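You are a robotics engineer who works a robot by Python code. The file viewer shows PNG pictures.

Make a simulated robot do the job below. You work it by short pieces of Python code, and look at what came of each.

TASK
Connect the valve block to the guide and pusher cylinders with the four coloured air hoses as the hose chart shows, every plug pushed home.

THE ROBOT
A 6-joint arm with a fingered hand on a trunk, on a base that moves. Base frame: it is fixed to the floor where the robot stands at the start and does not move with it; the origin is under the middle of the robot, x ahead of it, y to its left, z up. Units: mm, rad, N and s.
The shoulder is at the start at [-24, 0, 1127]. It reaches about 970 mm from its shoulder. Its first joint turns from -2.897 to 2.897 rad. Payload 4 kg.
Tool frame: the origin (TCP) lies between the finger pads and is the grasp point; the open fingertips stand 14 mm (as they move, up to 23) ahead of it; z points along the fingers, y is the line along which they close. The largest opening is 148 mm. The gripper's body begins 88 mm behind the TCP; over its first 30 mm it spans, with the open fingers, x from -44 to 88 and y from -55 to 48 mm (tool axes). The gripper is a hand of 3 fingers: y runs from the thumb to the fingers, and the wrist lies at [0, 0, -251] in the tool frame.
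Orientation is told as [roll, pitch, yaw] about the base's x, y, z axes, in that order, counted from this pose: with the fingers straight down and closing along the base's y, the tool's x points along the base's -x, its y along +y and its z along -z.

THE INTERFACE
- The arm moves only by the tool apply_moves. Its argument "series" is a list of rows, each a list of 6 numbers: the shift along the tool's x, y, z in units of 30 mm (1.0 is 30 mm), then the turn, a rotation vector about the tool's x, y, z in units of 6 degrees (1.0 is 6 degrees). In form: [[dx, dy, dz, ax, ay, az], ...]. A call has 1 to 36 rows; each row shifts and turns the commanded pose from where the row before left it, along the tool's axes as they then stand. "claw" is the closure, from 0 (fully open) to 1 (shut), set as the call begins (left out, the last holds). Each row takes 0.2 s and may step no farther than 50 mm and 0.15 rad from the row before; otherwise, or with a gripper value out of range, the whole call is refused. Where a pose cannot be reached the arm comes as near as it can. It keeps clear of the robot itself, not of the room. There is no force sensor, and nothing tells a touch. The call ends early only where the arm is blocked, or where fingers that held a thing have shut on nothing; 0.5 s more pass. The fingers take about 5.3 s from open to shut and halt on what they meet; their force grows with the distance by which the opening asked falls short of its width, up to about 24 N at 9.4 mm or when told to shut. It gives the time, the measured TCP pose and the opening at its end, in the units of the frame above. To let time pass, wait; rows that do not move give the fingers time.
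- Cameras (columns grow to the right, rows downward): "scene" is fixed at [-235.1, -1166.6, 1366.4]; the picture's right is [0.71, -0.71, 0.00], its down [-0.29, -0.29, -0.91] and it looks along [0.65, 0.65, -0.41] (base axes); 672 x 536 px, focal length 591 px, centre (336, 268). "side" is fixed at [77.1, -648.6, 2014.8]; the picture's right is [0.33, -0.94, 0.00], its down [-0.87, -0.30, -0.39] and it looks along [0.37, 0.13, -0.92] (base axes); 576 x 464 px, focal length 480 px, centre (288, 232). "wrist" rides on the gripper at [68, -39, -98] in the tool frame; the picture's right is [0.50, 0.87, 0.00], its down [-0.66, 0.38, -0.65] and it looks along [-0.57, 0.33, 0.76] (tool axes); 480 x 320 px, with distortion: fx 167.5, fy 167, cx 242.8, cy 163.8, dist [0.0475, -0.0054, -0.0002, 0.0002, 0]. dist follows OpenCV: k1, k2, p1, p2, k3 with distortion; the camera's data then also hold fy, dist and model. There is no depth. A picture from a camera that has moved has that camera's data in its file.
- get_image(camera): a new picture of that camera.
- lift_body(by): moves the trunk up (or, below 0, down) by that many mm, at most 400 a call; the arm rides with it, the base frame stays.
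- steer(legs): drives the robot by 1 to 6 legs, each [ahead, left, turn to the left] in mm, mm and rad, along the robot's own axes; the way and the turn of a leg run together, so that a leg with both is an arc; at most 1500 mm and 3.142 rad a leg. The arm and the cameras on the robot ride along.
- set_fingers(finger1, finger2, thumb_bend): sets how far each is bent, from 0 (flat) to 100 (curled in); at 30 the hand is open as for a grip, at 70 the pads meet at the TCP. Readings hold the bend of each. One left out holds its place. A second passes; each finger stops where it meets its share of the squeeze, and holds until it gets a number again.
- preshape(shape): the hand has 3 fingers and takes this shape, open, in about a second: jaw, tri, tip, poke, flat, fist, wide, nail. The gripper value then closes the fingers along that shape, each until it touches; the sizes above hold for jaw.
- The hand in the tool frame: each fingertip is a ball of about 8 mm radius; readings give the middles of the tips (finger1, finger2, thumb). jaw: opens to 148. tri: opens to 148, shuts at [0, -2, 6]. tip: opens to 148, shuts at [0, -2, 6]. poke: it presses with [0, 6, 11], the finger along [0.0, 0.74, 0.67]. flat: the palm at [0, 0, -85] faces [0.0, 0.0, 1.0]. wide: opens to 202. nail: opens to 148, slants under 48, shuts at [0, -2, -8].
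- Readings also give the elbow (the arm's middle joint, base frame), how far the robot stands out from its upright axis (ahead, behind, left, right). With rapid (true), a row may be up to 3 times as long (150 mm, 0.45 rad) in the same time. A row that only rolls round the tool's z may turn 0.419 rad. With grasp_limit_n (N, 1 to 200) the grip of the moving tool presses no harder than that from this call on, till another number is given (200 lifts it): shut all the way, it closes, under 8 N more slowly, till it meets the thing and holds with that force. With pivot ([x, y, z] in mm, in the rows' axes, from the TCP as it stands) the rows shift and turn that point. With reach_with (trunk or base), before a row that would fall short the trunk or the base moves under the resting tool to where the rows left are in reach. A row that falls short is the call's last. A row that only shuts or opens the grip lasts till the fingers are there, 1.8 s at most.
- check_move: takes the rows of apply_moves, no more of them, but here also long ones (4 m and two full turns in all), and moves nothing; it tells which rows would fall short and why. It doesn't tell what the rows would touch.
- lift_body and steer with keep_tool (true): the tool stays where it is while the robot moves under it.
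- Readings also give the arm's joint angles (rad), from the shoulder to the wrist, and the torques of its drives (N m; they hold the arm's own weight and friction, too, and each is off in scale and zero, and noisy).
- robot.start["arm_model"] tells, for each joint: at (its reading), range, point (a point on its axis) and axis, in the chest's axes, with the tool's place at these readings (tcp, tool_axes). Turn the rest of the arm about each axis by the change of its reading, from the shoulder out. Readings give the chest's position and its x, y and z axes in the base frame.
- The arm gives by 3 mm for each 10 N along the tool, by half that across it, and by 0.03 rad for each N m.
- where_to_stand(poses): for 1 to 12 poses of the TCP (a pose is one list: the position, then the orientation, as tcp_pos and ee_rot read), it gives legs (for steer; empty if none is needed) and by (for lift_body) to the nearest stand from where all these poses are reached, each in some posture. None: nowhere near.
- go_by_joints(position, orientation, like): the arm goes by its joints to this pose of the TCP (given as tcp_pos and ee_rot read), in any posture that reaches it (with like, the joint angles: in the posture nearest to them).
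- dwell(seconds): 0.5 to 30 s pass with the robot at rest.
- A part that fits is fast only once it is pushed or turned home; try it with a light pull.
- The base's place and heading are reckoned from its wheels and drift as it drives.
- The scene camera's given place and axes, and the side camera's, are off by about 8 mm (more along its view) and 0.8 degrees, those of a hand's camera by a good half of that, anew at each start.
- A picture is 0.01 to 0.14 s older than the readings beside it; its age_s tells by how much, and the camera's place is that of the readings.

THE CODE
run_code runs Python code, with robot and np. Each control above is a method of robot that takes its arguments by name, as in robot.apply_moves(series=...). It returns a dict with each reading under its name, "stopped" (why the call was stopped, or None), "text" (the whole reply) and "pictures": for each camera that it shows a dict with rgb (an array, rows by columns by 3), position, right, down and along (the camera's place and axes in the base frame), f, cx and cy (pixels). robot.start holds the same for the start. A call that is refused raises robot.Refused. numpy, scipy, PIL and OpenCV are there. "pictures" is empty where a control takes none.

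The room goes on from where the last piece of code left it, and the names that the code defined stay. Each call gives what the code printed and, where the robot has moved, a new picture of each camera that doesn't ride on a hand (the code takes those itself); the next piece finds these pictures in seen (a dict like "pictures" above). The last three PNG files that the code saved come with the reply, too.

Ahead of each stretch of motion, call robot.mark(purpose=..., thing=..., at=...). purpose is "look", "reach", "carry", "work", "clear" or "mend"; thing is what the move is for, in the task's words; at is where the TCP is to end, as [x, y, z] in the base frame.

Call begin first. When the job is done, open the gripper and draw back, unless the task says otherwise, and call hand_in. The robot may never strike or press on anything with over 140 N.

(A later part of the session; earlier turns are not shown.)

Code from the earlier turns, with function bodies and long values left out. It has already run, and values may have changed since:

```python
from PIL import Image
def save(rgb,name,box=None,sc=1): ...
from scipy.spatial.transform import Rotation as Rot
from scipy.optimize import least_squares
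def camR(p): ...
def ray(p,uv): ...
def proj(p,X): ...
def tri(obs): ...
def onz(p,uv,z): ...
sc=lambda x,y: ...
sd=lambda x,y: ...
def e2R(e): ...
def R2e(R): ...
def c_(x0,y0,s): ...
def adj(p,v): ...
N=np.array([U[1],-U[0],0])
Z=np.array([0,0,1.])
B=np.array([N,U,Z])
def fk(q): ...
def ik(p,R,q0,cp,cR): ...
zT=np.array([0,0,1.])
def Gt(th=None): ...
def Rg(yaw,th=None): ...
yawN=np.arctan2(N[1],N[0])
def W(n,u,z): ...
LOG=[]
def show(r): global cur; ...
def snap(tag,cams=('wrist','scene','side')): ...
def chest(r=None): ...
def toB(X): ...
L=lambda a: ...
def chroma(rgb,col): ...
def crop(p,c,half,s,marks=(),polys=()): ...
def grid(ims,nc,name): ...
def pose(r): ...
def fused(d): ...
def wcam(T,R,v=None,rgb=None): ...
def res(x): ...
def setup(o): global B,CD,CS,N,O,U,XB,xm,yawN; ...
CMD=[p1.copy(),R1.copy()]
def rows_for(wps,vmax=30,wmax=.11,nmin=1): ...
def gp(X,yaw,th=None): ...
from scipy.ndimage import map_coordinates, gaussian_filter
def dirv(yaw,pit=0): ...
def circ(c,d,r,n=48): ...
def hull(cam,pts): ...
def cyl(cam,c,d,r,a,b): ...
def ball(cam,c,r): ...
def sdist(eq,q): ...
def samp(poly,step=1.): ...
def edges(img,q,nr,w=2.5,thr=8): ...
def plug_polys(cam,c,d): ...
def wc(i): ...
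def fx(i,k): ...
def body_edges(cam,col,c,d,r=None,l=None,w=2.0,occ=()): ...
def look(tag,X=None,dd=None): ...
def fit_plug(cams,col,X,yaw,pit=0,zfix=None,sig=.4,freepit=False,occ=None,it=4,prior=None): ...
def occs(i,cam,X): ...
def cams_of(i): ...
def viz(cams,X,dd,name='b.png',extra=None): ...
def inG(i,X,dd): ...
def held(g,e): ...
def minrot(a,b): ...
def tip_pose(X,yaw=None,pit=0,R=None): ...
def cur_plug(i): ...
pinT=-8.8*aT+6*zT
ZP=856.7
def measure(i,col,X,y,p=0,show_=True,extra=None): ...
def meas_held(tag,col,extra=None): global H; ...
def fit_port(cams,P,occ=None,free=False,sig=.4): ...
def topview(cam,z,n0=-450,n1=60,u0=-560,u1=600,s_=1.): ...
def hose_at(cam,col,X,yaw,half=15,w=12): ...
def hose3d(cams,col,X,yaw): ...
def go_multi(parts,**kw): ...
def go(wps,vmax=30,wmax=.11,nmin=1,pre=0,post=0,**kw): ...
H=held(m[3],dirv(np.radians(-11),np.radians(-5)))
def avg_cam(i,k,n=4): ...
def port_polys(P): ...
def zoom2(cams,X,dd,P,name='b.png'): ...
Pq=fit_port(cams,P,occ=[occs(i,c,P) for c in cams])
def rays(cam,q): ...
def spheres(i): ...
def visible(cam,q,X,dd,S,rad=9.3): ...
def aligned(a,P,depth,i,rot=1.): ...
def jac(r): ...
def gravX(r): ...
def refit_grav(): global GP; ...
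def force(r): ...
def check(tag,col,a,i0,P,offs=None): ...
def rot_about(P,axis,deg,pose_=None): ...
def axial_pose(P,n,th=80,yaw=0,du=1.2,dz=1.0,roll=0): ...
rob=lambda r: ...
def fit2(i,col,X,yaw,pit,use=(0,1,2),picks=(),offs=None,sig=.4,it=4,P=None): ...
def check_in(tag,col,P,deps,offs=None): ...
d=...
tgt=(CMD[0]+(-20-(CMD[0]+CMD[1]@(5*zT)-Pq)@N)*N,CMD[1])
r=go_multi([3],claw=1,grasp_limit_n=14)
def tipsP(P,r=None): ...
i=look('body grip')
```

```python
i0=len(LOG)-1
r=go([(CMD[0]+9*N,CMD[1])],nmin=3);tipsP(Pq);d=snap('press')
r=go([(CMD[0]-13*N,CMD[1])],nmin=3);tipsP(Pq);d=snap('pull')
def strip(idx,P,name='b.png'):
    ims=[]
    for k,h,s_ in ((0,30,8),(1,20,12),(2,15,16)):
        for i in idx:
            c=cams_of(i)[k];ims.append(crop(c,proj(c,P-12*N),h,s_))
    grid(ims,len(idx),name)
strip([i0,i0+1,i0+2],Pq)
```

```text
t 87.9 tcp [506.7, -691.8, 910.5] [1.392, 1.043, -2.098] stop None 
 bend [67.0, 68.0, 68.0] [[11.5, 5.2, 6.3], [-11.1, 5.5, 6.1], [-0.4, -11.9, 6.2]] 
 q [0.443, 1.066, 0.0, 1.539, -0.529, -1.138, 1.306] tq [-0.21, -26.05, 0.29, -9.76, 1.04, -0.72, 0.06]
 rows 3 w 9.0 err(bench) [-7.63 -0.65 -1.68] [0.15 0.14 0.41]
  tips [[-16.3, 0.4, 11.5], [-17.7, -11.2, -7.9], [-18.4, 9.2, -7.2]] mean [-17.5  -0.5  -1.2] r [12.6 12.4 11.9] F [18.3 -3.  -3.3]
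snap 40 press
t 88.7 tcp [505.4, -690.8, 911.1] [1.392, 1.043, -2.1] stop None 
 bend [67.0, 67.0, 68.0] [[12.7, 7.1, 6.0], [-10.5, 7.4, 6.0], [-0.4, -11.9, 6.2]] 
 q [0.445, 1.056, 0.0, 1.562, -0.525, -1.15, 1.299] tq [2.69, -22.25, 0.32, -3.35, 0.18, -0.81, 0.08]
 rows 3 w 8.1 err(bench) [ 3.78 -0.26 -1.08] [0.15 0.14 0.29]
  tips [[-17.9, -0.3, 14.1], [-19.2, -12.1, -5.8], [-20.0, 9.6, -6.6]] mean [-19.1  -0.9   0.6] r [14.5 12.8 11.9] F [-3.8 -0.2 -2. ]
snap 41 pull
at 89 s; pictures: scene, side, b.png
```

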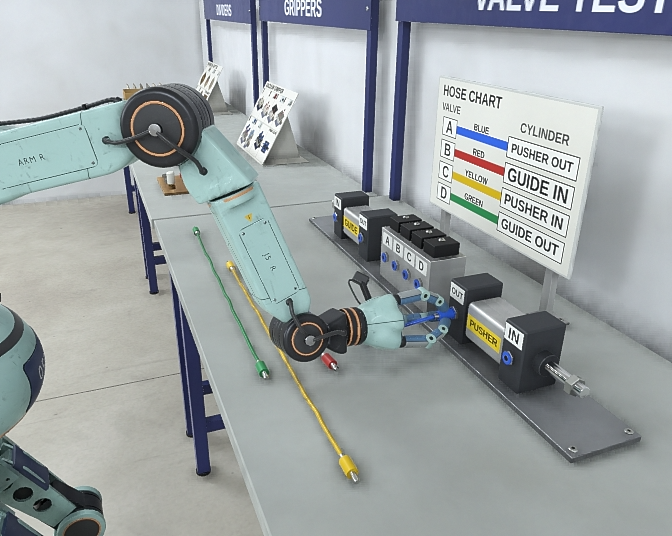

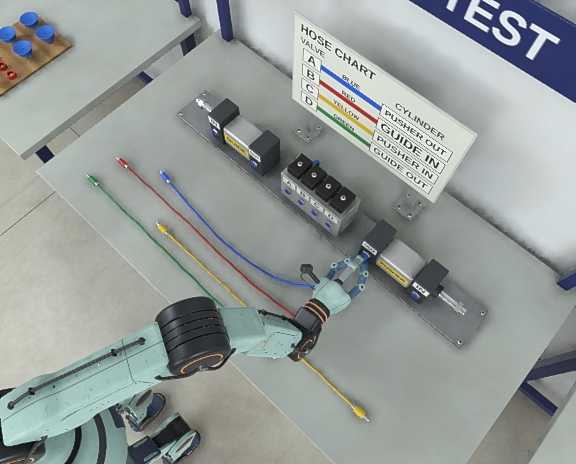

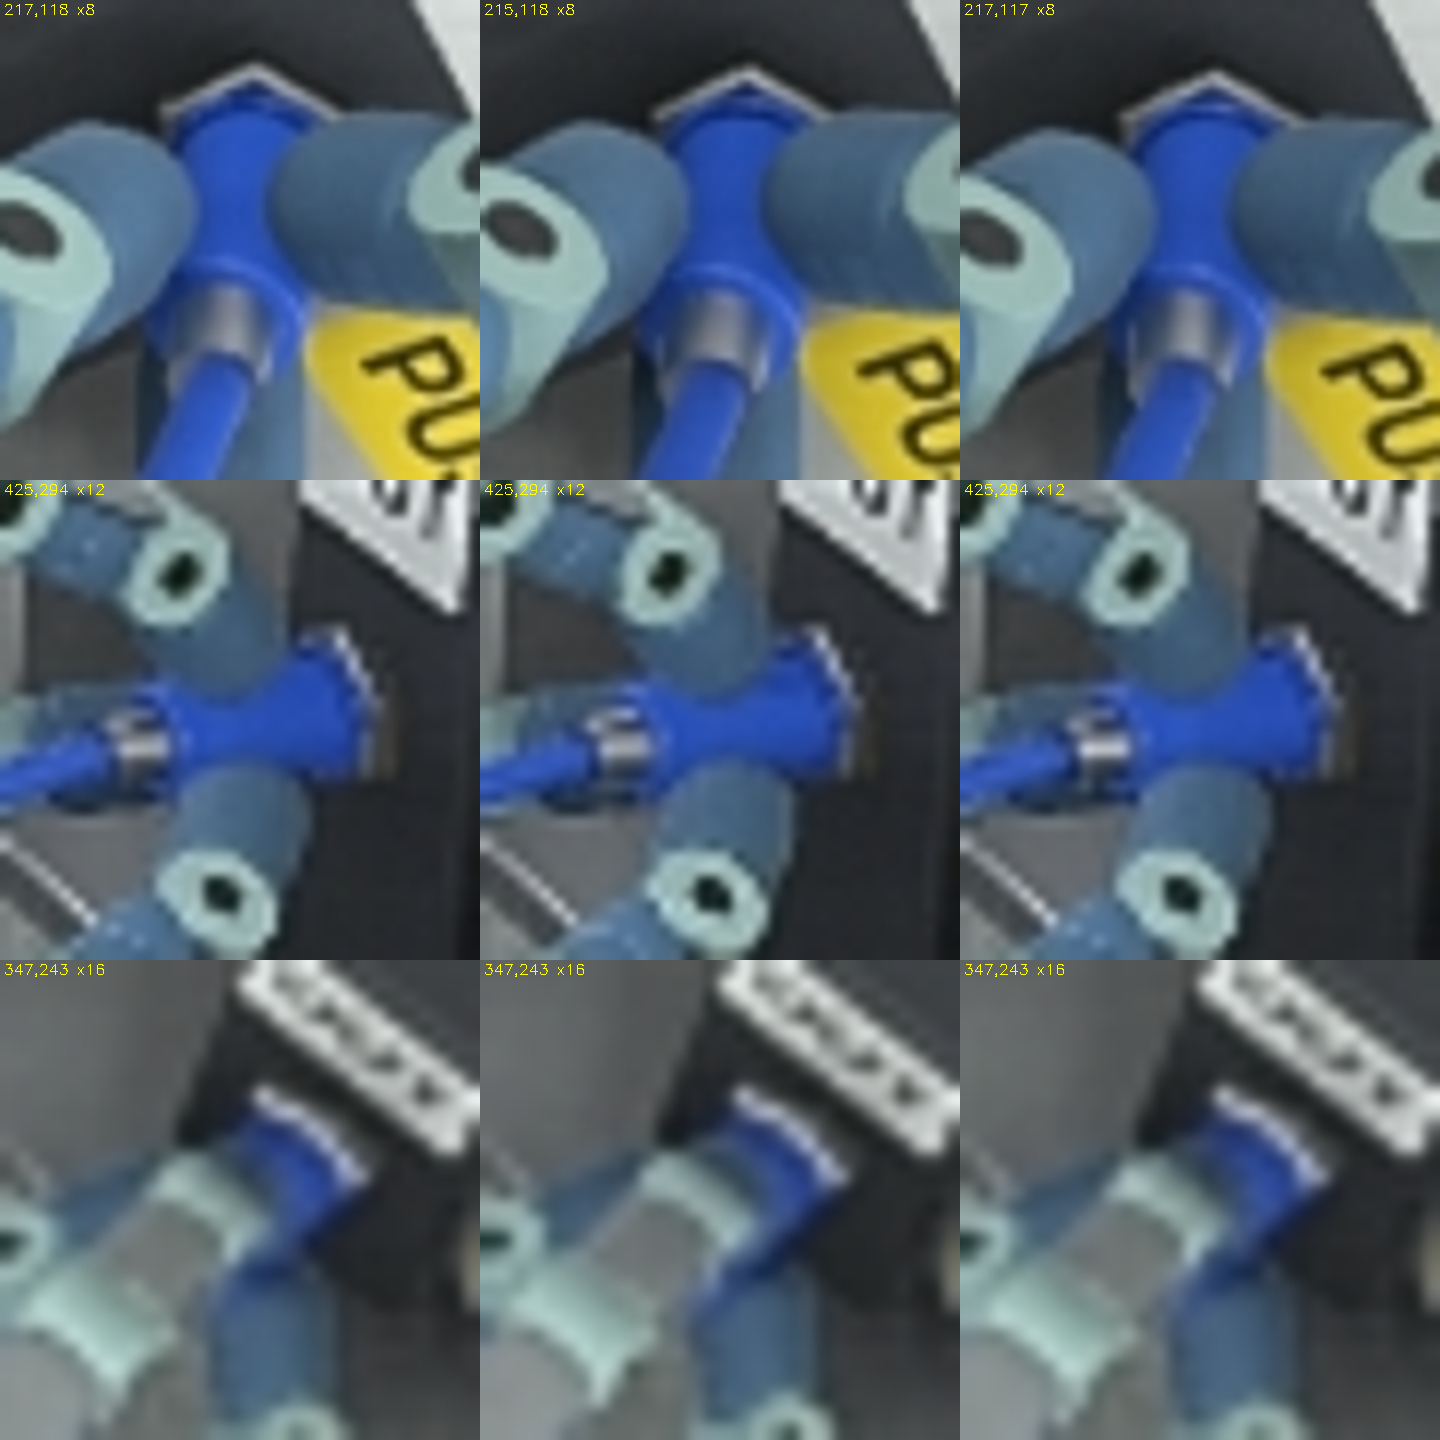

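```python
r=go([(CMD[0]-3.5*N,CMD[1])],nmin=2);tipsP(Pq);d=snap('pull2')
strip([i0,i0+1,i0+3],Pq)
def shift(i,j,k,X,h=5):
    a,b=cams_of(i)[k],cams_of(j)[k];c=proj(a,X);gy,gx=np.mgrid[-h:h+.1:.5,-h:h+.1:.5]
    A=[gaussian_filter(a['rgb'][...,m].astype(float),.7) for m in range(3)];Bb=[gaussian_filter(b['rgb'][...,m].astype(float),.7) for m in range(3)]
    f=lambda x:np.concatenate([(map_coordinates(A[m],[gy+c[1]-.5,gx+c[0]-.5],order=3)*x[2]-map_coordinates(Bb[m],[gy+c[1]-.5+x[1],gx+c[0]-.5+x[0]],order=3)).ravel() for m in range(3)])
    x=least_squares(f,[0.01,0.01,1],diff_step=1e-2).x;e=proj(a,X+N)-c;print('shift px',x[:2],'along N mm',x[:2]@e/(e@e))
for j in (1,2,3): shift(i0,i0+j,1,Pq-29*N,3)
```

```text
t 89.2 tcp [505.0, -689.5, 911.8] [1.392, 1.038, -2.099] stop None 
 bend [67.0, 67.0, 68.0] [[11.2, 7.0, 6.8], [-10.5, 7.4, 6.0], [-0.4, -11.9, 6.2]] 
 q [0.447, 1.054, 0.0, 1.567, -0.525, -1.155, 1.295] tq [3.19, -21.1, 0.24, -1.38, 0.16, -1.04, 0.01]
 rows 2 w 8.1 err(bench) [ 6.39  0.77 -0.38] [-0.13  0.18  0.35]
  tips [[-18.1, 0.2, 13.4], [-20.1, -11.1, -5.0], [-20.9, 10.6, -6.0]] mean [-19.7  -0.1   0.8] r [13.2 12.8 11.9] F [-11.2   0.1  -0.7]
snap 42 pull2
shift px [ 0.18 -0.05] along N mm 0.35270134456382046
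shift px [0.14 0.05] along N mm 0.23415169173789152
shift px [-0.13 -0.02] along N mm -0.22841288300818804
at 89 s; pictures: scene, side, b.png
```

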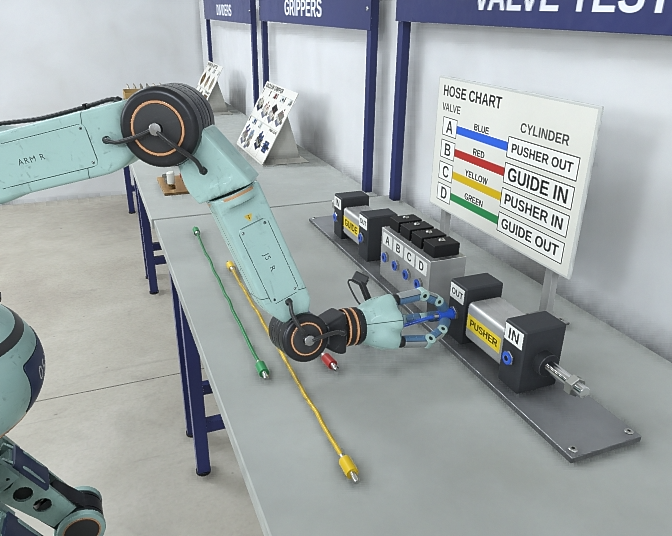

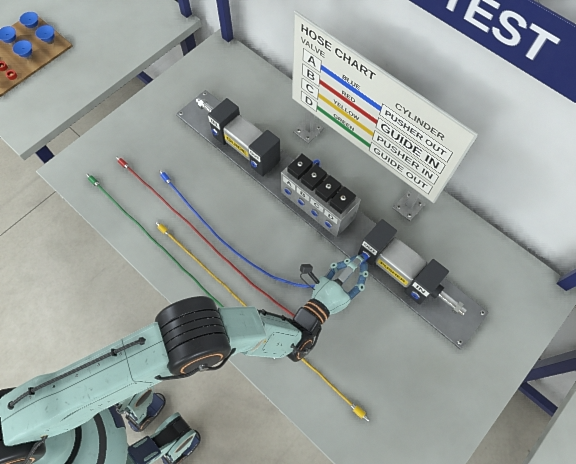

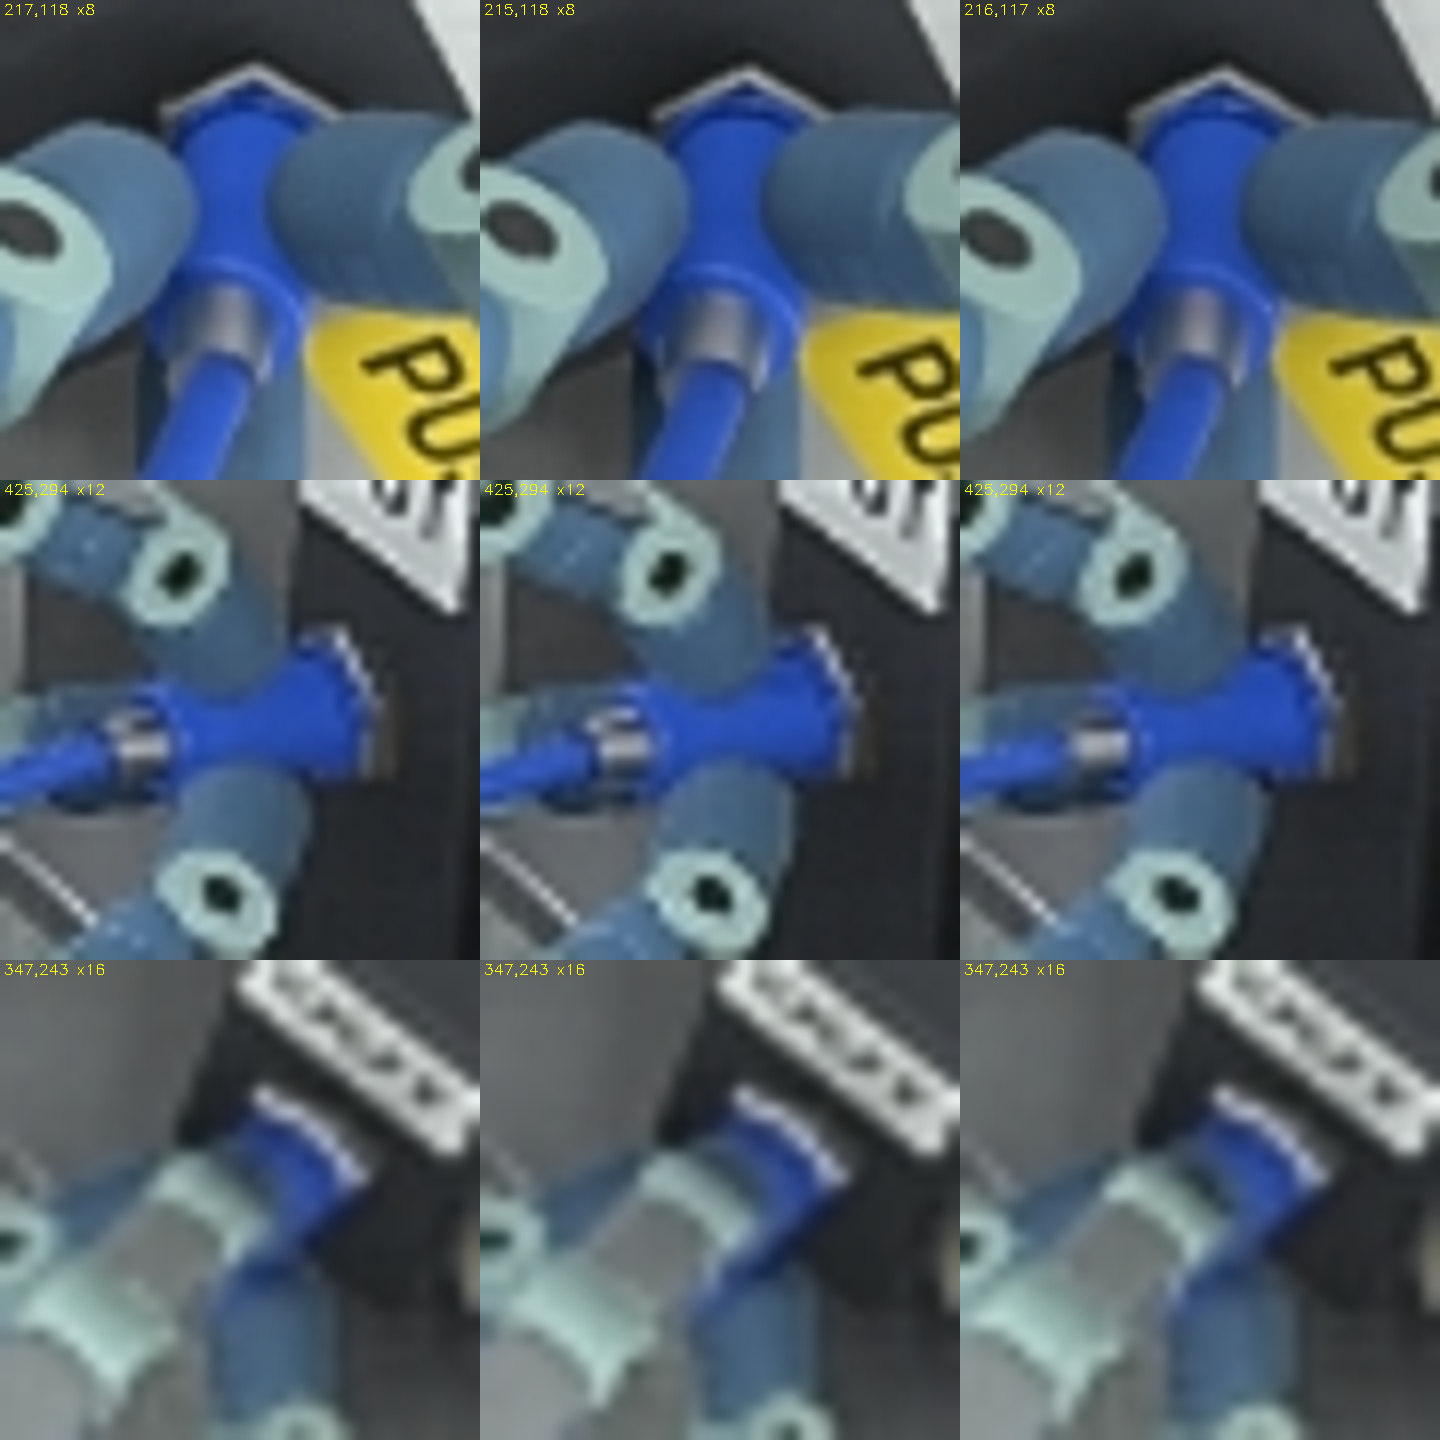

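```python
for i in (13,14,15,16,20,21,27,28,29):
    T,R=fused(LOG[i]);X=T+R@(pinT+Gt()@np.array([1.5,0,1 if i<20 else 4]));dd=R@Gt()[:,0]
    print('---',i,LOG[i]['tag'],'theta %.1f'%np.degrees(np.arccos(-R[2,2])),'tips z-ZP',((T+np.array(LOG[i]['r']['fingertips'])@R.T)[:,2]-ZP).round(1))
    try: m=measure(i,'b',X,np.arctan2(dd[1],dd[0]),0,show_=False);print('   plug z-ZP %.1f'%(m[0][2]-ZP))
    except Exception as e: print(e)
ims=[]
for i in (12,14,20):
    T,R=fused(LOG[i])
    for cam,h,s_ in zip(cams_of(i),(60,40,30),(4,6,8)): ims.append(crop(cam,proj(cam,T+R@(pinT-10*zT)),h,s_))
grid(ims,3,'b.png')
```

```text
--- 13 grip bR theta 64.0 tips z-ZP [22.1  4.   2.3]
plug [ 386.59 -620.72  856.91] [-162.75 -173.32  -54.13] yaw -84.56134312582915 pit 0.5241045839034915 off [-0.01 -0.1  -0.33  0.05  0.08 -0.11] [33, 18, 2]
in G [ 5.26 -1.14 -1.15] yaw 1.2 pit 0.5 tip [31.75 -0.61 -0.9 ]
  tip along 2.8 [-0.22  0.89 21.84] 21.9
  tip along -5.6 [  0.24 -13.7    3.8 ] 14.2
  tip along -4.7 [-0.33 15.19  2.16] 15.3
   plug z-ZP 0.2
--- 14 seat bR theta 64.0 tips z-ZP [20.3  4.   2.4]
plug [ 386.25 -621.61  857.1 ] [-162.71 -174.27  -53.94] yaw -84.12608949658635 pit 1.111428571551502 off [-0.01 -0.08 -0.3   0.04  0.08 -0.11] [29, 16, 2]
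in G [ 6.03 -2.29 -0.32] yaw 1.6 pit 1.1 tip [32.51 -1.54  0.18]
  tip along 2.2 [-0.42  1.75 19.83] 19.9
  tip along -5.7 [  0.28 -12.31   3.72] 12.9
  tip along -5.3 [-0.48 15.49  2.08] 15.6
   plug z-ZP 0.4
--- 15 lift theta 64.0 tips z-ZP [33.8 15.  14.2]
plug [ 389.74 -625.47  868.53] [-157.95 -176.4   -42.51] yaw -80.8312335045301 pit 1.6903257506444582 off [ 0.02 -0.05 -0.16  0.11  0.05 -0.09] [32, 19, 3]
in G [ 5.26 -1.33 -1.96] yaw -2.0 pit 1.7 tip [31.73 -2.27 -1.17]
  tip along 2.6 [-0.57  2.48 21.93] 22.1
  tip along -6.0 [ -0.54 -12.47   3.31] 12.9
  tip along -5.5 [ 0.47 15.51  2.58] 15.7
   plug z-ZP 11.8
--- 16 turn theta 64.0 tips z-ZP [37.7 20.4 18.1]
plug [ 416.11 -650.73  871.93] [-123.63 -188.9   -39.11] yaw -49.135173981577104 pit 3.0265955467317096 off [ 0.01  0.08  0.07  0.07  0.05 -0.21] [31, 15, 4]
in G [ 5.04 -1.58 -2.46] yaw -7.1 pit 3.1 tip [31.3  -4.85 -1.05]
  tip along 3.1 [-0.83  3.03 22.35] 22.6
  tip along -1.9 [ -1.83 -12.4    5.26] 13.6
  tip along -6.6 [ 1.71 15.14  3.26] 15.6
   plug z-ZP 15.2
--- 20 on hose theta 57.1 tips z-ZP [20.3  4.1  3.1]
plug [ 363.11 -546.03  860.77] [-214.33 -114.42  -50.27] yaw -59.59453582953645 pit -7.532985799890098 off [ 0.03  0.06 -0.05  0.08  0.13 -0.37] [29, 10, 7]
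in G [ 7.73 -2.29  3.75] yaw -4.8 pit -0.7 tip [34.13 -4.49  3.43]
  tip along -0.2 [ 0.35  1.87 16.32] 16.4
  tip along -6.5 [ -1.05 -12.5   -0.9 ] 12.6
  tip along -9.0 [ 1.22 14.87 -1.99] 15.1
   plug z-ZP 4.1
--- 21 carry theta 70.0 tips z-ZP [49.6 30.7 30.1]
plug [ 401.07 -608.17  889.5 ] [-154.55 -156.    -21.54] yaw -42.873513203526436 pit 5.223099445174864 off [ 0.04  0.02 -0.01  0.11 -0.02 -0.18] [27, 9, 3]
in G [ 8.11 -1.9   2.78] yaw -7.8 pit -0.7 tip [34.36 -5.49  2.45]
  tip along -0.7 [ 0.63  3.08 16.9 ] 17.2
  tip along -5.6 [ -1.76 -12.69  -1.4 ] 12.9
  tip along -9.9 [ 1.91 14.1  -2.04] 14.4
   plug z-ZP 32.8
--- 27 on plug theta 64.0 tips z-ZP [30.3 10.4 12.9]
plug [ 329.31 -604.47  872.18] [-221.72 -181.52  -38.87] yaw -75.35486565675234 pit 1.9909952462207763 off [ 0.02 -0.13 -0.35  0.12  0.02 -0.04] [26, 8, 1]
in G [ 2.62 -4.11  5.35] yaw -11.1 pit 2.0 tip [28.6  -9.22  6.29]
  tip along 5.6 [ 0.38  4.63 14.59] 15.3
  tip along -0.6 [ -2.18 -12.02  -4.96] 13.2
  tip along -5.9 [ 2.82 13.87 -2.44] 14.4
   plug z-ZP 15.5
--- 28 chuck theta 71.8 tips z-ZP [56.4 37.1 38.6]
plug [ 350.99 -614.75  898.49] [-197.74 -182.19  -12.55] yaw -70.5057887739452 pit 4.450737952869022 off [ 0.01 -0.16 -0.36  0.1   0.    0.  ] [23, 8, 0]
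in G [ 1.73 -3.05  6.  ] yaw -12.3 pit -3.2 tip [27.58 -8.71  4.52]
  tip along 3.6 [ 1.53  3.26 14.28] 14.7
  tip along 2.2 [ -2.87 -11.92  -4.52] 13.1
  tip along -3.8 [ 2.54 12.46 -3.26] 13.1
   plug z-ZP 41.8
--- 29 pre PO theta 69.0 tips z-ZP [68.3 49.2 49.7]
plug [ 493.47 -683.03  909.9 ] [ -39.82 -187.31   -1.14] yaw -1.6247590492942134 pit 5.091657674543756 off [-0.04  0.02  0.08 -0.05  0.    0.  ] [26, 6, 0]
in G [ 1.56 -2.88  5.4 ] yaw -12.7 pit 0.1 tip [27.41 -8.71  5.46]
  tip along 4.6 [ 0.71  3.33 14.67] 15.1
  tip along 2.2 [ -2.71 -12.07  -4.04] 13.0
  tip along -3.8 [ 2.98 13.16 -3.26] 13.9
   plug z-ZP 53.2
at 89 s; pictures: b.png
```

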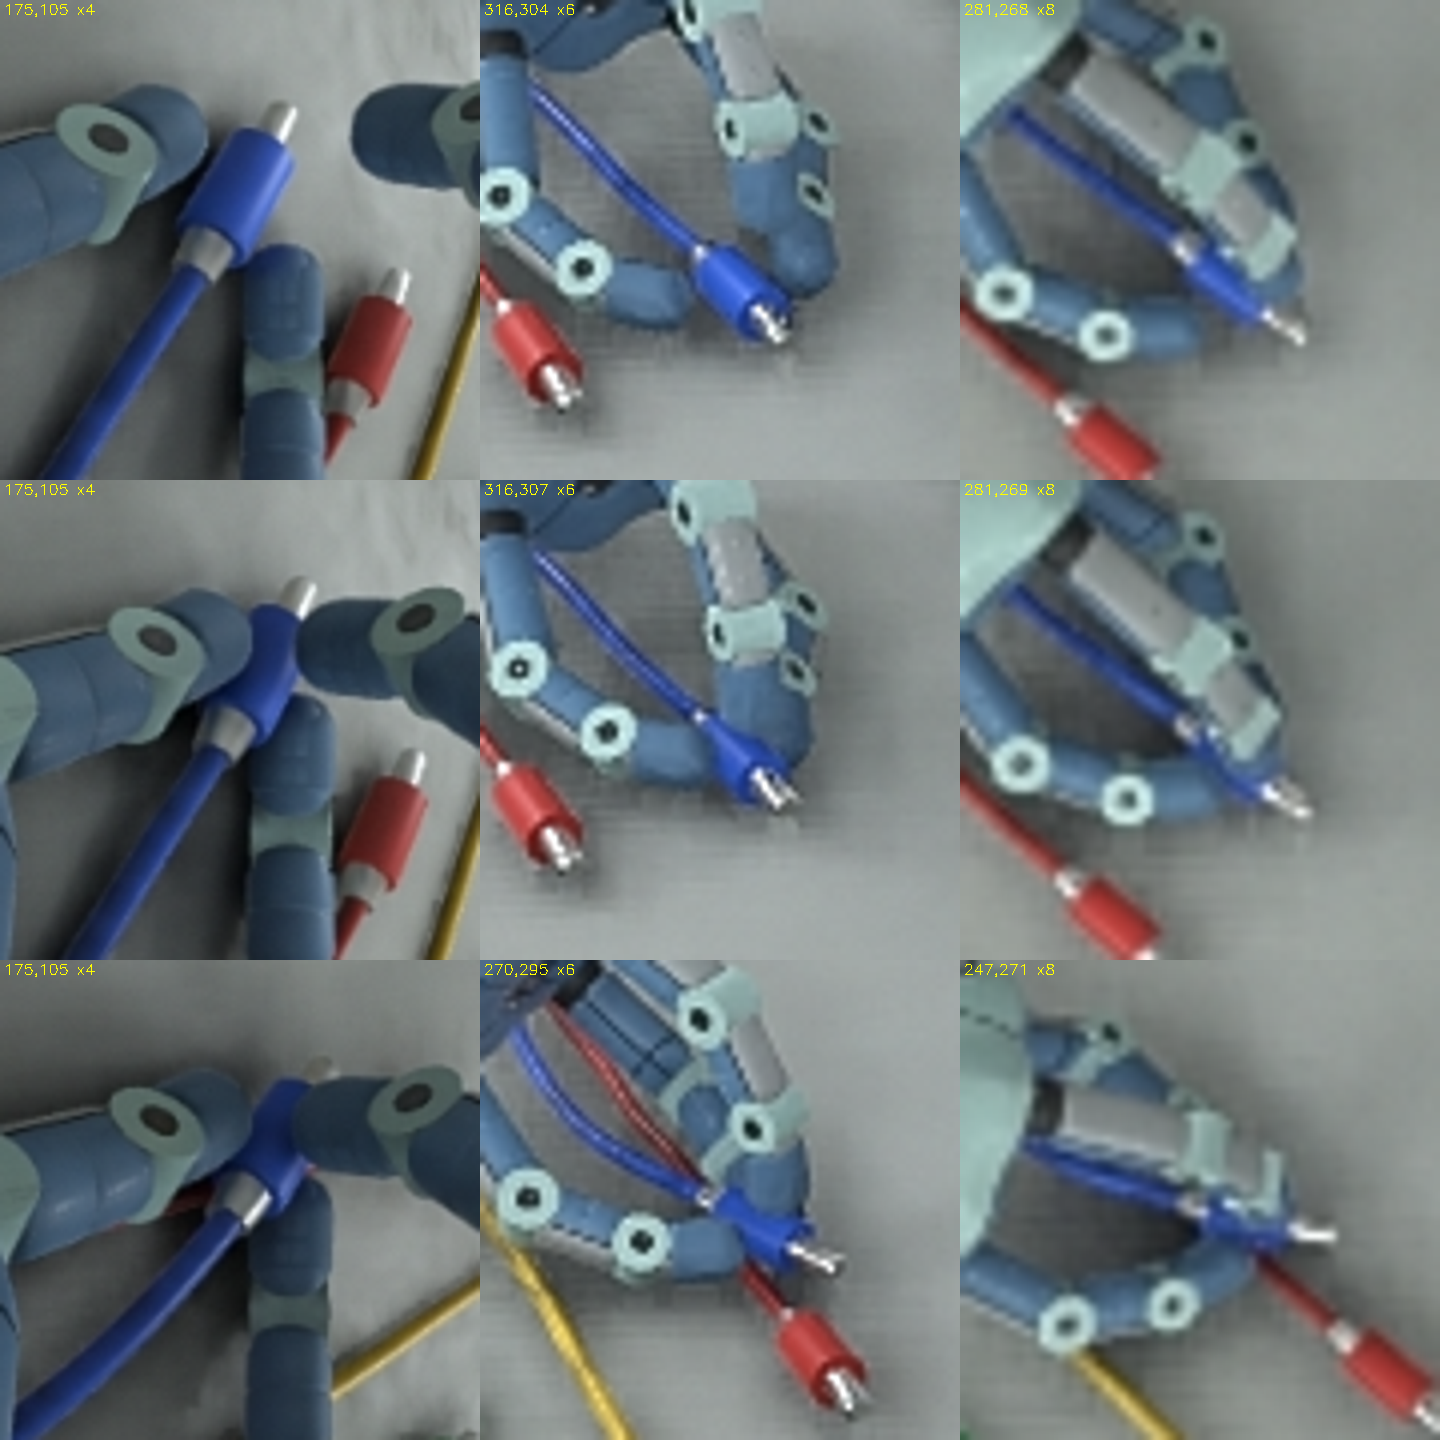

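```python
i=42
rR=fit_plug([fx(i,'scene')],'r',np.r_[W(-219,-178,0)[:2],ZP],yawN-np.radians(85),zfix=ZP)
gR=fit_plug([fx(i,'scene')],'g',np.r_[W(-324,-162,0)[:2],ZP],yawN-np.radians(90),zfix=ZP)
BACK=5.5;ROLL=2.
def gpr(X,yaw,th=None,roll=0.):
    R=Rot.from_rotvec(np.radians(roll)*dirv(yaw)).as_matrix()@Rg(yaw,None if th is None else np.radians(th));return np.array(X)-R@pinT,R
def pick_pose(a,h,back=0): return gpr(a[0]-(BACK+back)*dirv(a[1])+h*Z,a[1],None,ROLL)
def ikpath(wps,vmax=35,wmax=.11):
    rows,P,Q=rows_for(wps,vmax,wmax);q=np.array(cur['joint angles']);qs=[];es=[]
    for p,R in zip(P,Q): q,e=ik(p,R,q,*chest());qs.append(q);es.append(e)
    qs=np.array(qs);print('rows',len(rows),'err %.1f'%max(es),'min',qs.min(0),'max',qs.max(0),'step',np.abs(np.diff(qs,axis=0)).max(0));return qs
p0=(CMD[0]+5*N,CMD[1])
w1=gpr(Pq-35*N+42*Z,yawN-np.radians(5),76)
w2=gpr(W(-130,-180,38),yawN-np.radians(50),66)
w3=pick_pose(rR,32,6)
ikpath([p0,w1,w2,w3]);print('finger2 lower?',(w3[1]@np.array([-15,8.8,6]))[2]-(w3[1]@np.array([0,-17.6,6]))[2])
robot.mark(purpose='clear',thing='blue hose plug in pusher OUT',at=L(w1[0]))
go([p0],nmin=2,post=1,claw=0.77,grasp_limit_n=200)
tipsP(Pq)
```

```text
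plug [ 335.43 -602.59  856.7 ] [-216.88 -177.33  -54.34] yaw -83.6547408204585 pit 6.603211777034313e-06 off [ 0.   -0.02] [22]
plug [ 243.75 -543.96  856.7 ] [-324.41 -160.6   -54.34] yaw -88.49366991805081 pit 1.342423281436621e-05 off [ 0.   -0.03] [20]
rows 19 err 0.0 min [-0.04  0.67  0.    1.59 -0.5  -1.13  0.6 ] max [ 0.44  1.03  0.    1.92  1.69 -0.84  1.29] step [0.05 0.08 0.   0.06 0.23 0.09 0.1 ]
finger2 lower? -0.8713663969871472
t 90.3 tcp [503.9, -688.4, 911.7] [1.389, 1.041, -2.102] stop None 
 bend [61.0, 61.0, 61.0] [[22.3, 13.2, 5.6], [-21.6, 13.9, 5.8], [0.3, -24.8, 6.0]] 
 q [0.447, 1.058, 0.0, 1.564, -0.527, -1.152, 1.297] tq [1.51, -24.03, 0.17, -4.96, 0.31, -1.18, 0.05]
 rows 3 w 35.1 err(bench) [-0.06  1.33 -0.48] [0.05 0.24 0.33]
  tips [[-19.6, 0.9, 26.0], [-21.9, -21.8, -11.5], [-23.6, 22.7, -11.9]] mean [-21.7   0.6   0.9] r [25.9 25.7 24.8] F [ 0.4 -0.1 -0.8]
at 90 s; pictures: scene, side
```

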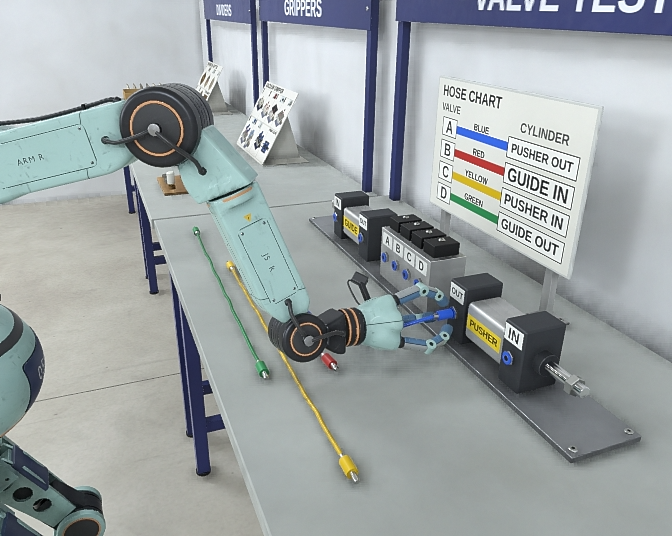

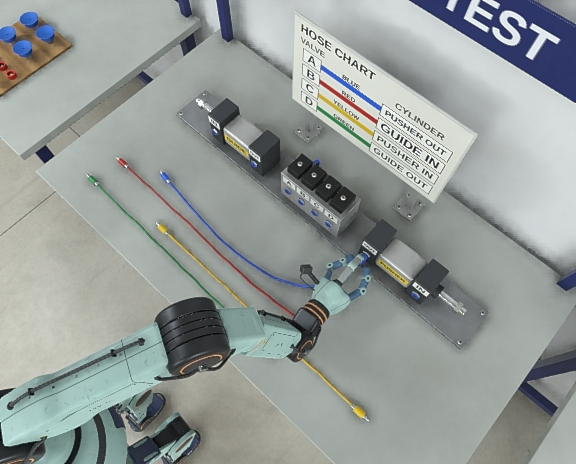

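```python
robot.mark(purpose='reach',thing='red hose plug',at=L(pick_pose(rR,0.5)[0]))
go([w1,w2,w3],vmax=35,wmax=.11)
def hover_meas(tag,col,a,sup=None):
    snap(tag);i=len(LOG)-1;cams=cams_of(i);print('fused-cmd',B@(fused(LOG[i])[0]-CMD[0]))
    a=fit_plug(cams,col,a[0],a[1],zfix=ZP,occ=[occs(i,c,a[0]) for c in cams]);viz(cams,a[0],dirv(a[1]));save(cams[0]['rgb'],'a.png',None,3)
    return i,a
i,rR=hover_meas('over rR','r',rR)
gR=fit_plug(cams_of(i),'g',gR[0],gR[1],zfix=ZP);viz(cams_of(i),gR[0],dirv(gR[1]),'c.png')
```

```text
t 94.5 tcp [338.7, -588.1, 898.6] [0.771, 0.923, 2.175] stop None 
 bend [61.0, 61.0, 61.0] [[22.2, 12.1, 5.7], [-21.6, 13.9, 5.8], [0.3, -24.8, 6.0]] 
 q [-0.042, 0.84, 0.0, 1.752, 1.689, -1.134, 0.62] tq [0.39, -21.48, 0.26, -4.64, -0.29, -1.04, 0.01]
 rows 19 w 34.2 err(bench) [-1.04  1.66 -0.63] [-0.34 -0.02  0.44]
snap 43 over rR
fused-cmd [-0.69  1.18 -1.29]
plug [ 334.38 -603.07  856.72] [-217.65 -178.19  -54.32] yaw -84.03054680923523 pit 0.00043775438734067326 off [-0.26 -0.12 -0.3   0.35 -0.04  0.05] [30, 22, 10]
plug [ 243.26 -545.34  856.7 ] [-324.3  -162.06  -54.34] yaw -90.16677417108174 pit 2.791466744848373e-05 off [ 0.07  0.11  0.03  0.13  0.14 -0.16] [31, 20, 17]
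at 95 s; pictures: scene, side, b.png, a.png, c.png
```

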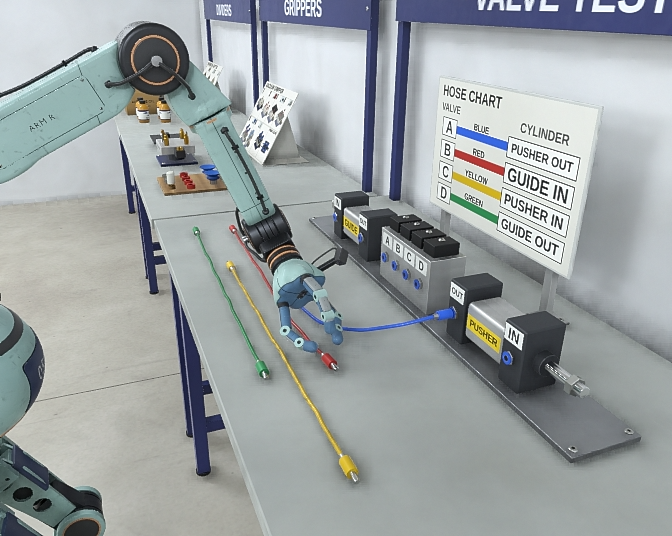

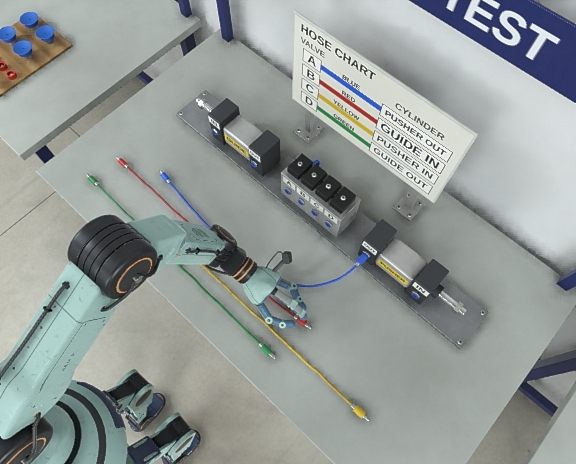

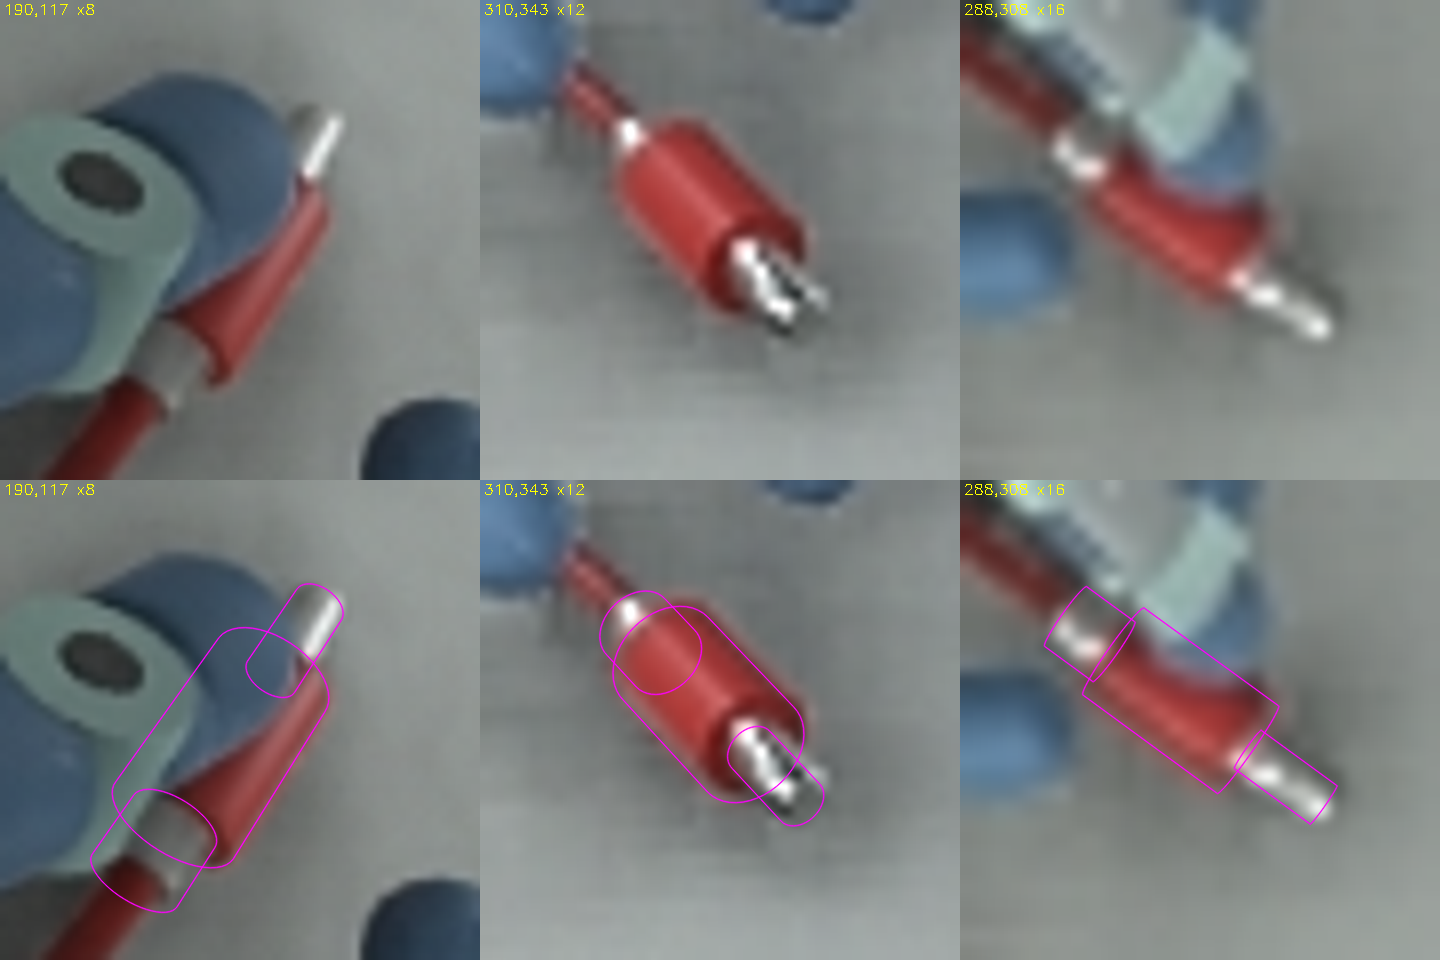

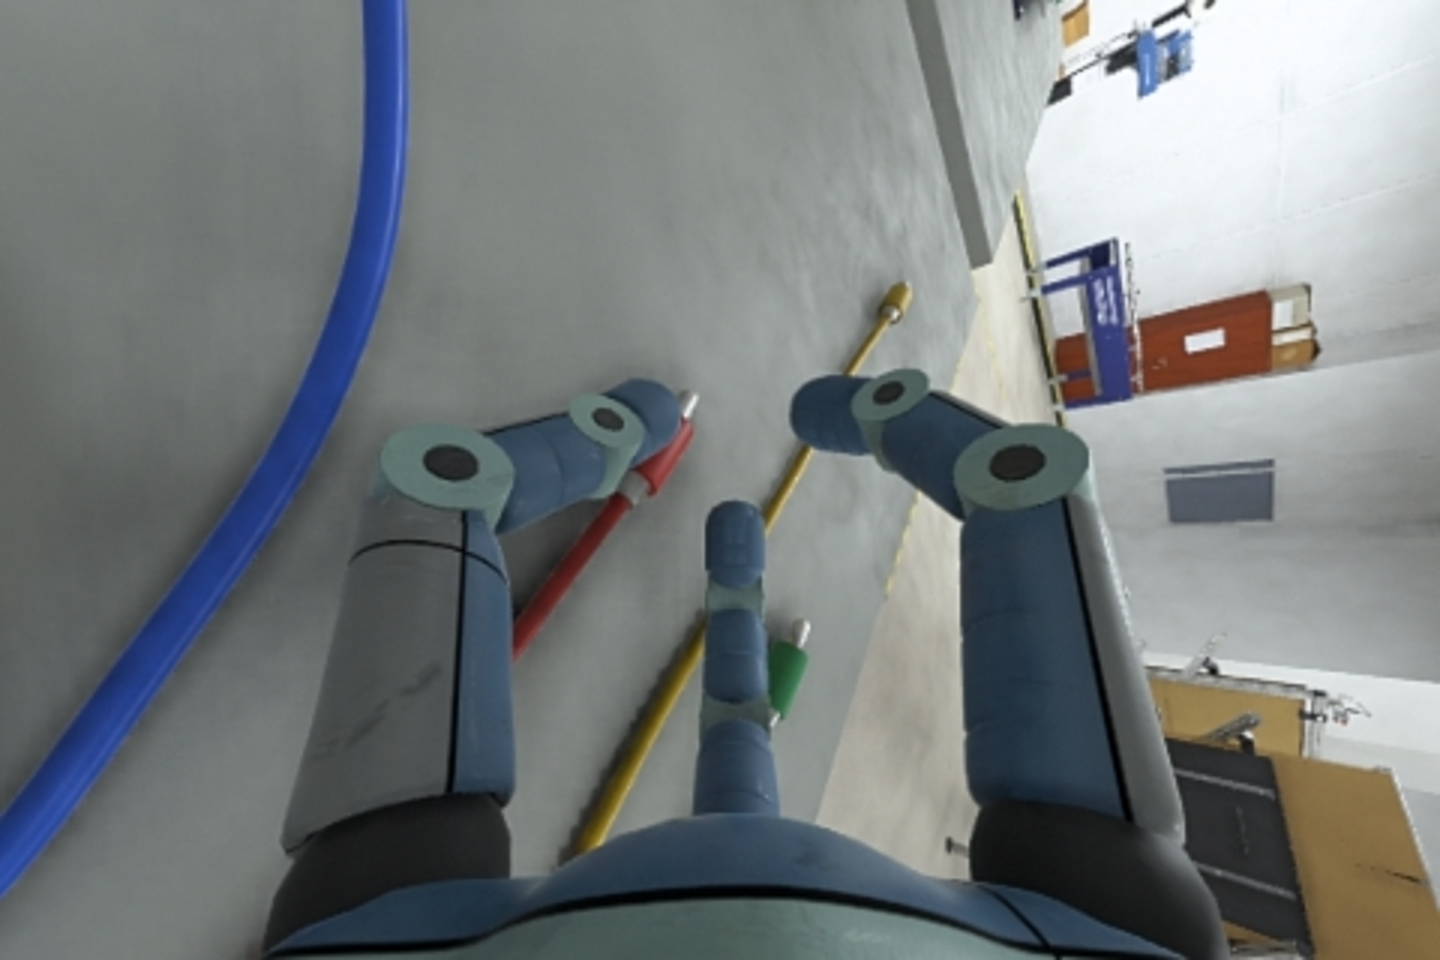

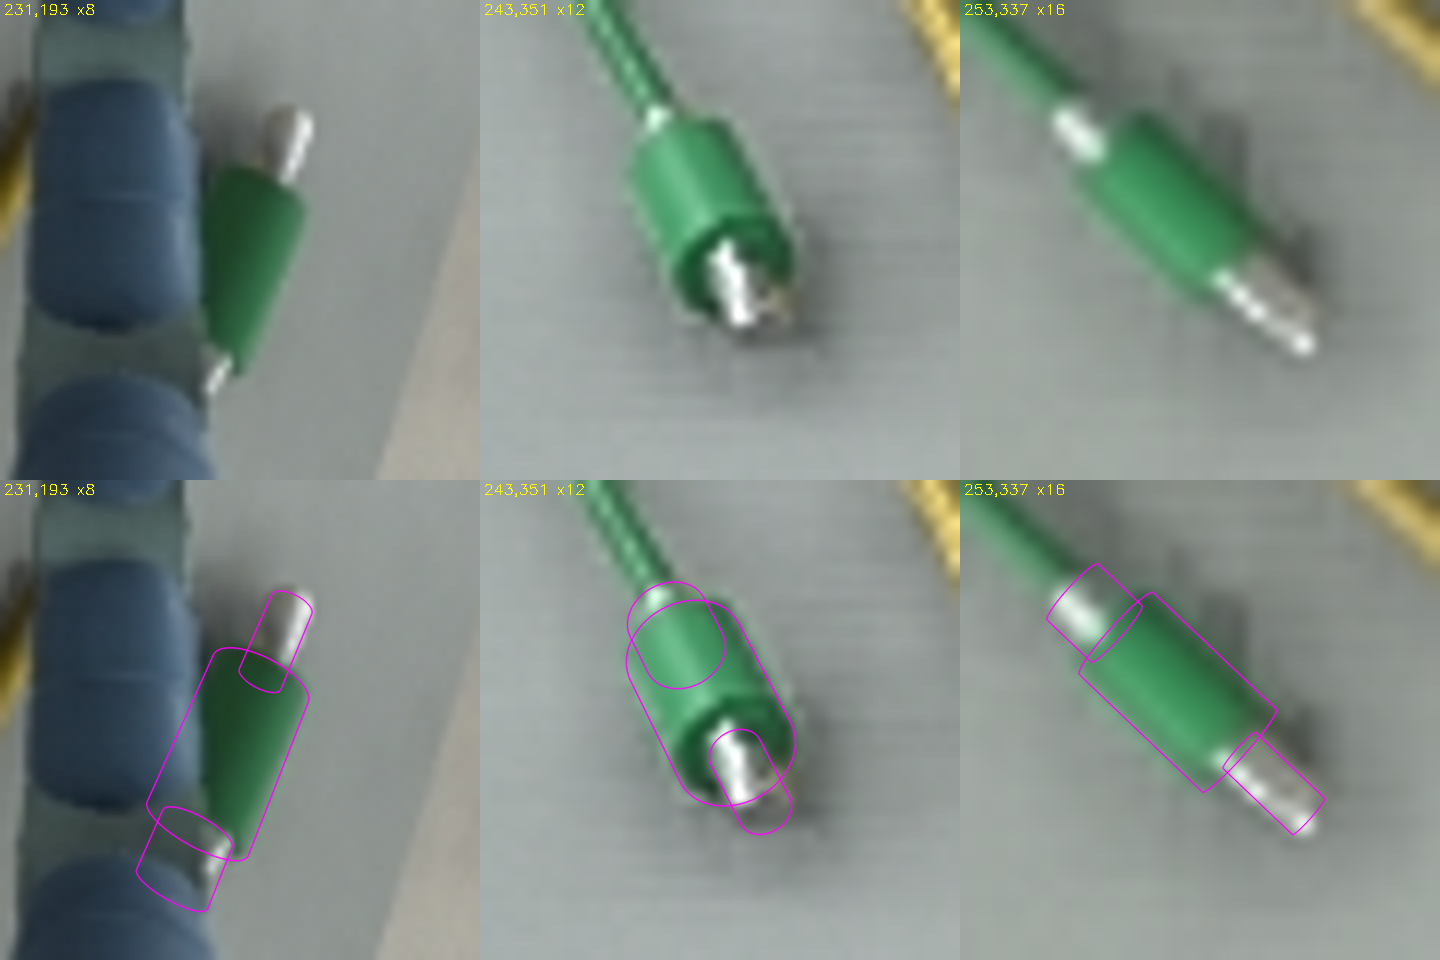

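```python
BACK=4.5
def comp(i,k=.7): return k*(fused(LOG[i])[0]-CMD[0])
def sh(p,e): return (p[0]-e,p[1])
def seat_pose(S,yaw,h,th=None,ahead=2.,left=1.8):
    d=dirv(yaw);X=np.array([S[0],S[1],ZP+h])-ahead*d+left*np.cross(Z,d);return gpr(X,yaw,th,ROLL)
def held_now(tag,col,g0=(4.5,-2,4),extra=None):
    global H
    H=held(np.array(g0),np.array([1.,0,0]));return meas_held(tag,col,extra)
e=comp(i);ys=gR[1]-np.radians(24)
ikpath([pick_pose(rR,5.5),seat_pose(gR[0],ys,26),seat_pose(gR[0],ys,8)])
go([sh(pick_pose(rR,5.8),e)],nmin=4);print(force(cur))
go([sh(pick_pose(rR,0.6),e)],nmin=3,post=2,claw=0.905,grasp_limit_n=4);print(force(cur))
robot.mark(purpose='carry',thing='red hose plug',at=L(seat_pose(gR[0],ys,8.5)[0]))
go_multi([([sh(gpr(rR[0]-BACK*dirv(rR[1])-12*N+22*Z,rR[1]-.05,None,ROLL),e),sh(seat_pose(gR[0],ys,25),e)],30,.11,5),([sh(seat_pose(gR[0],ys,8.3),e)],30,.11,3)]);print(force(cur))
i,m=held_now('on plug','r')
```

```text
rows 8 err 0.0 min [-0.03  0.86  0.    1.66  1.68 -1.34  0.62] max [-0.01  0.91  0.    1.73  2.14 -1.13  0.68] step [0.01 0.04 0.   0.04 0.11 0.05 0.03]
t 95.8 tcp [336.9, -597.9, 873.4] [0.756, 0.919, 2.153] stop None 
 bend [61.0, 61.0, 61.0] [[22.2, 12.1, 5.7], [-21.5, 12.8, 5.8], [0.3, -24.8, 6.0]] 
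 q [-0.023, 0.895, 0.0, 1.717, 1.674, -1.119, 0.644] tq [0.47, -20.92, 0.04, -4.3, -0.32, -0.74, 0.13]
 rows 4 w 34.2 err(bench) [ 0.74  0.61 -0.55] [ 0.22 -0.1   0.24]
[ 0.55 -0.62 -1.68]
t 97.1 tcp [335.7, -596.2, 867.9] [0.758, 0.916, 2.151] stop None 
 bend [69.0, 67.0, 64.0] [[9.9, 5.8, 4.0], [-10.8, 8.5, 4.5], [0.0, -16.6, 3.5]] 
 q [-0.024, 0.908, 0.0, 1.716, 1.672, -1.117, 0.654] tq [0.19, -21.38, 0.17, -3.62, -0.19, -0.57, 0.09]
 rows 5 w 19.5 err(bench) [-1.05  1.68 -0.85] [0.26 0.08 0.03]
[ 0.11  0.37 -2.07]
t 99.5 tcp [249.4, -545.3, 878.0] [0.768, 0.922, 1.633] stop None 
 bend [69.0, 68.0, 64.0] [[9.9, 5.8, 4.0], [-9.3, 10.8, 3.9], [0.0, -16.6, 3.5]] 
 q [-0.016, 0.909, 0.0, 1.665, 2.138, -1.333, 0.679] tq [0.34, -19.94, 0.19, -3.17, 0.11, 0.0, 0.05]
 rows 10 w 19.5 err(bench) [2.36 0.7  1.57] [-0.2   0.09  0.03]
[-0.16  0.01 -5.23]
snap 44 on plug
fused-cmd [1.19 0.83 1.51] tips G [[7.1, -0.1, 19.1], [0.8, -14.0, 6.4], [-2.0, 14.4, 1.5]]
plug [ 243.67 -549.31  868.77] [-322.33 -165.52  -42.27] yaw -107.92522319079471 pit 9.22139127280079 off [-0.19 -0.18 -0.63 -0.21 -0.11  0.06] [32, 13, 2]
in G [ 5.02 -0.06  1.34] yaw 6.5 pit 8.8 tip [31.04  2.89  5.41]
  tip along 4.8 [-2.6  -0.54 17.03] 17.2
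  tip along -4.9 [  0.6  -13.39   5.86] 14.6
  tip along -5.3 [-1.86 15.03  1.01] 15.2
at 100 s; pictures: scene, side, a.png, b.png
```

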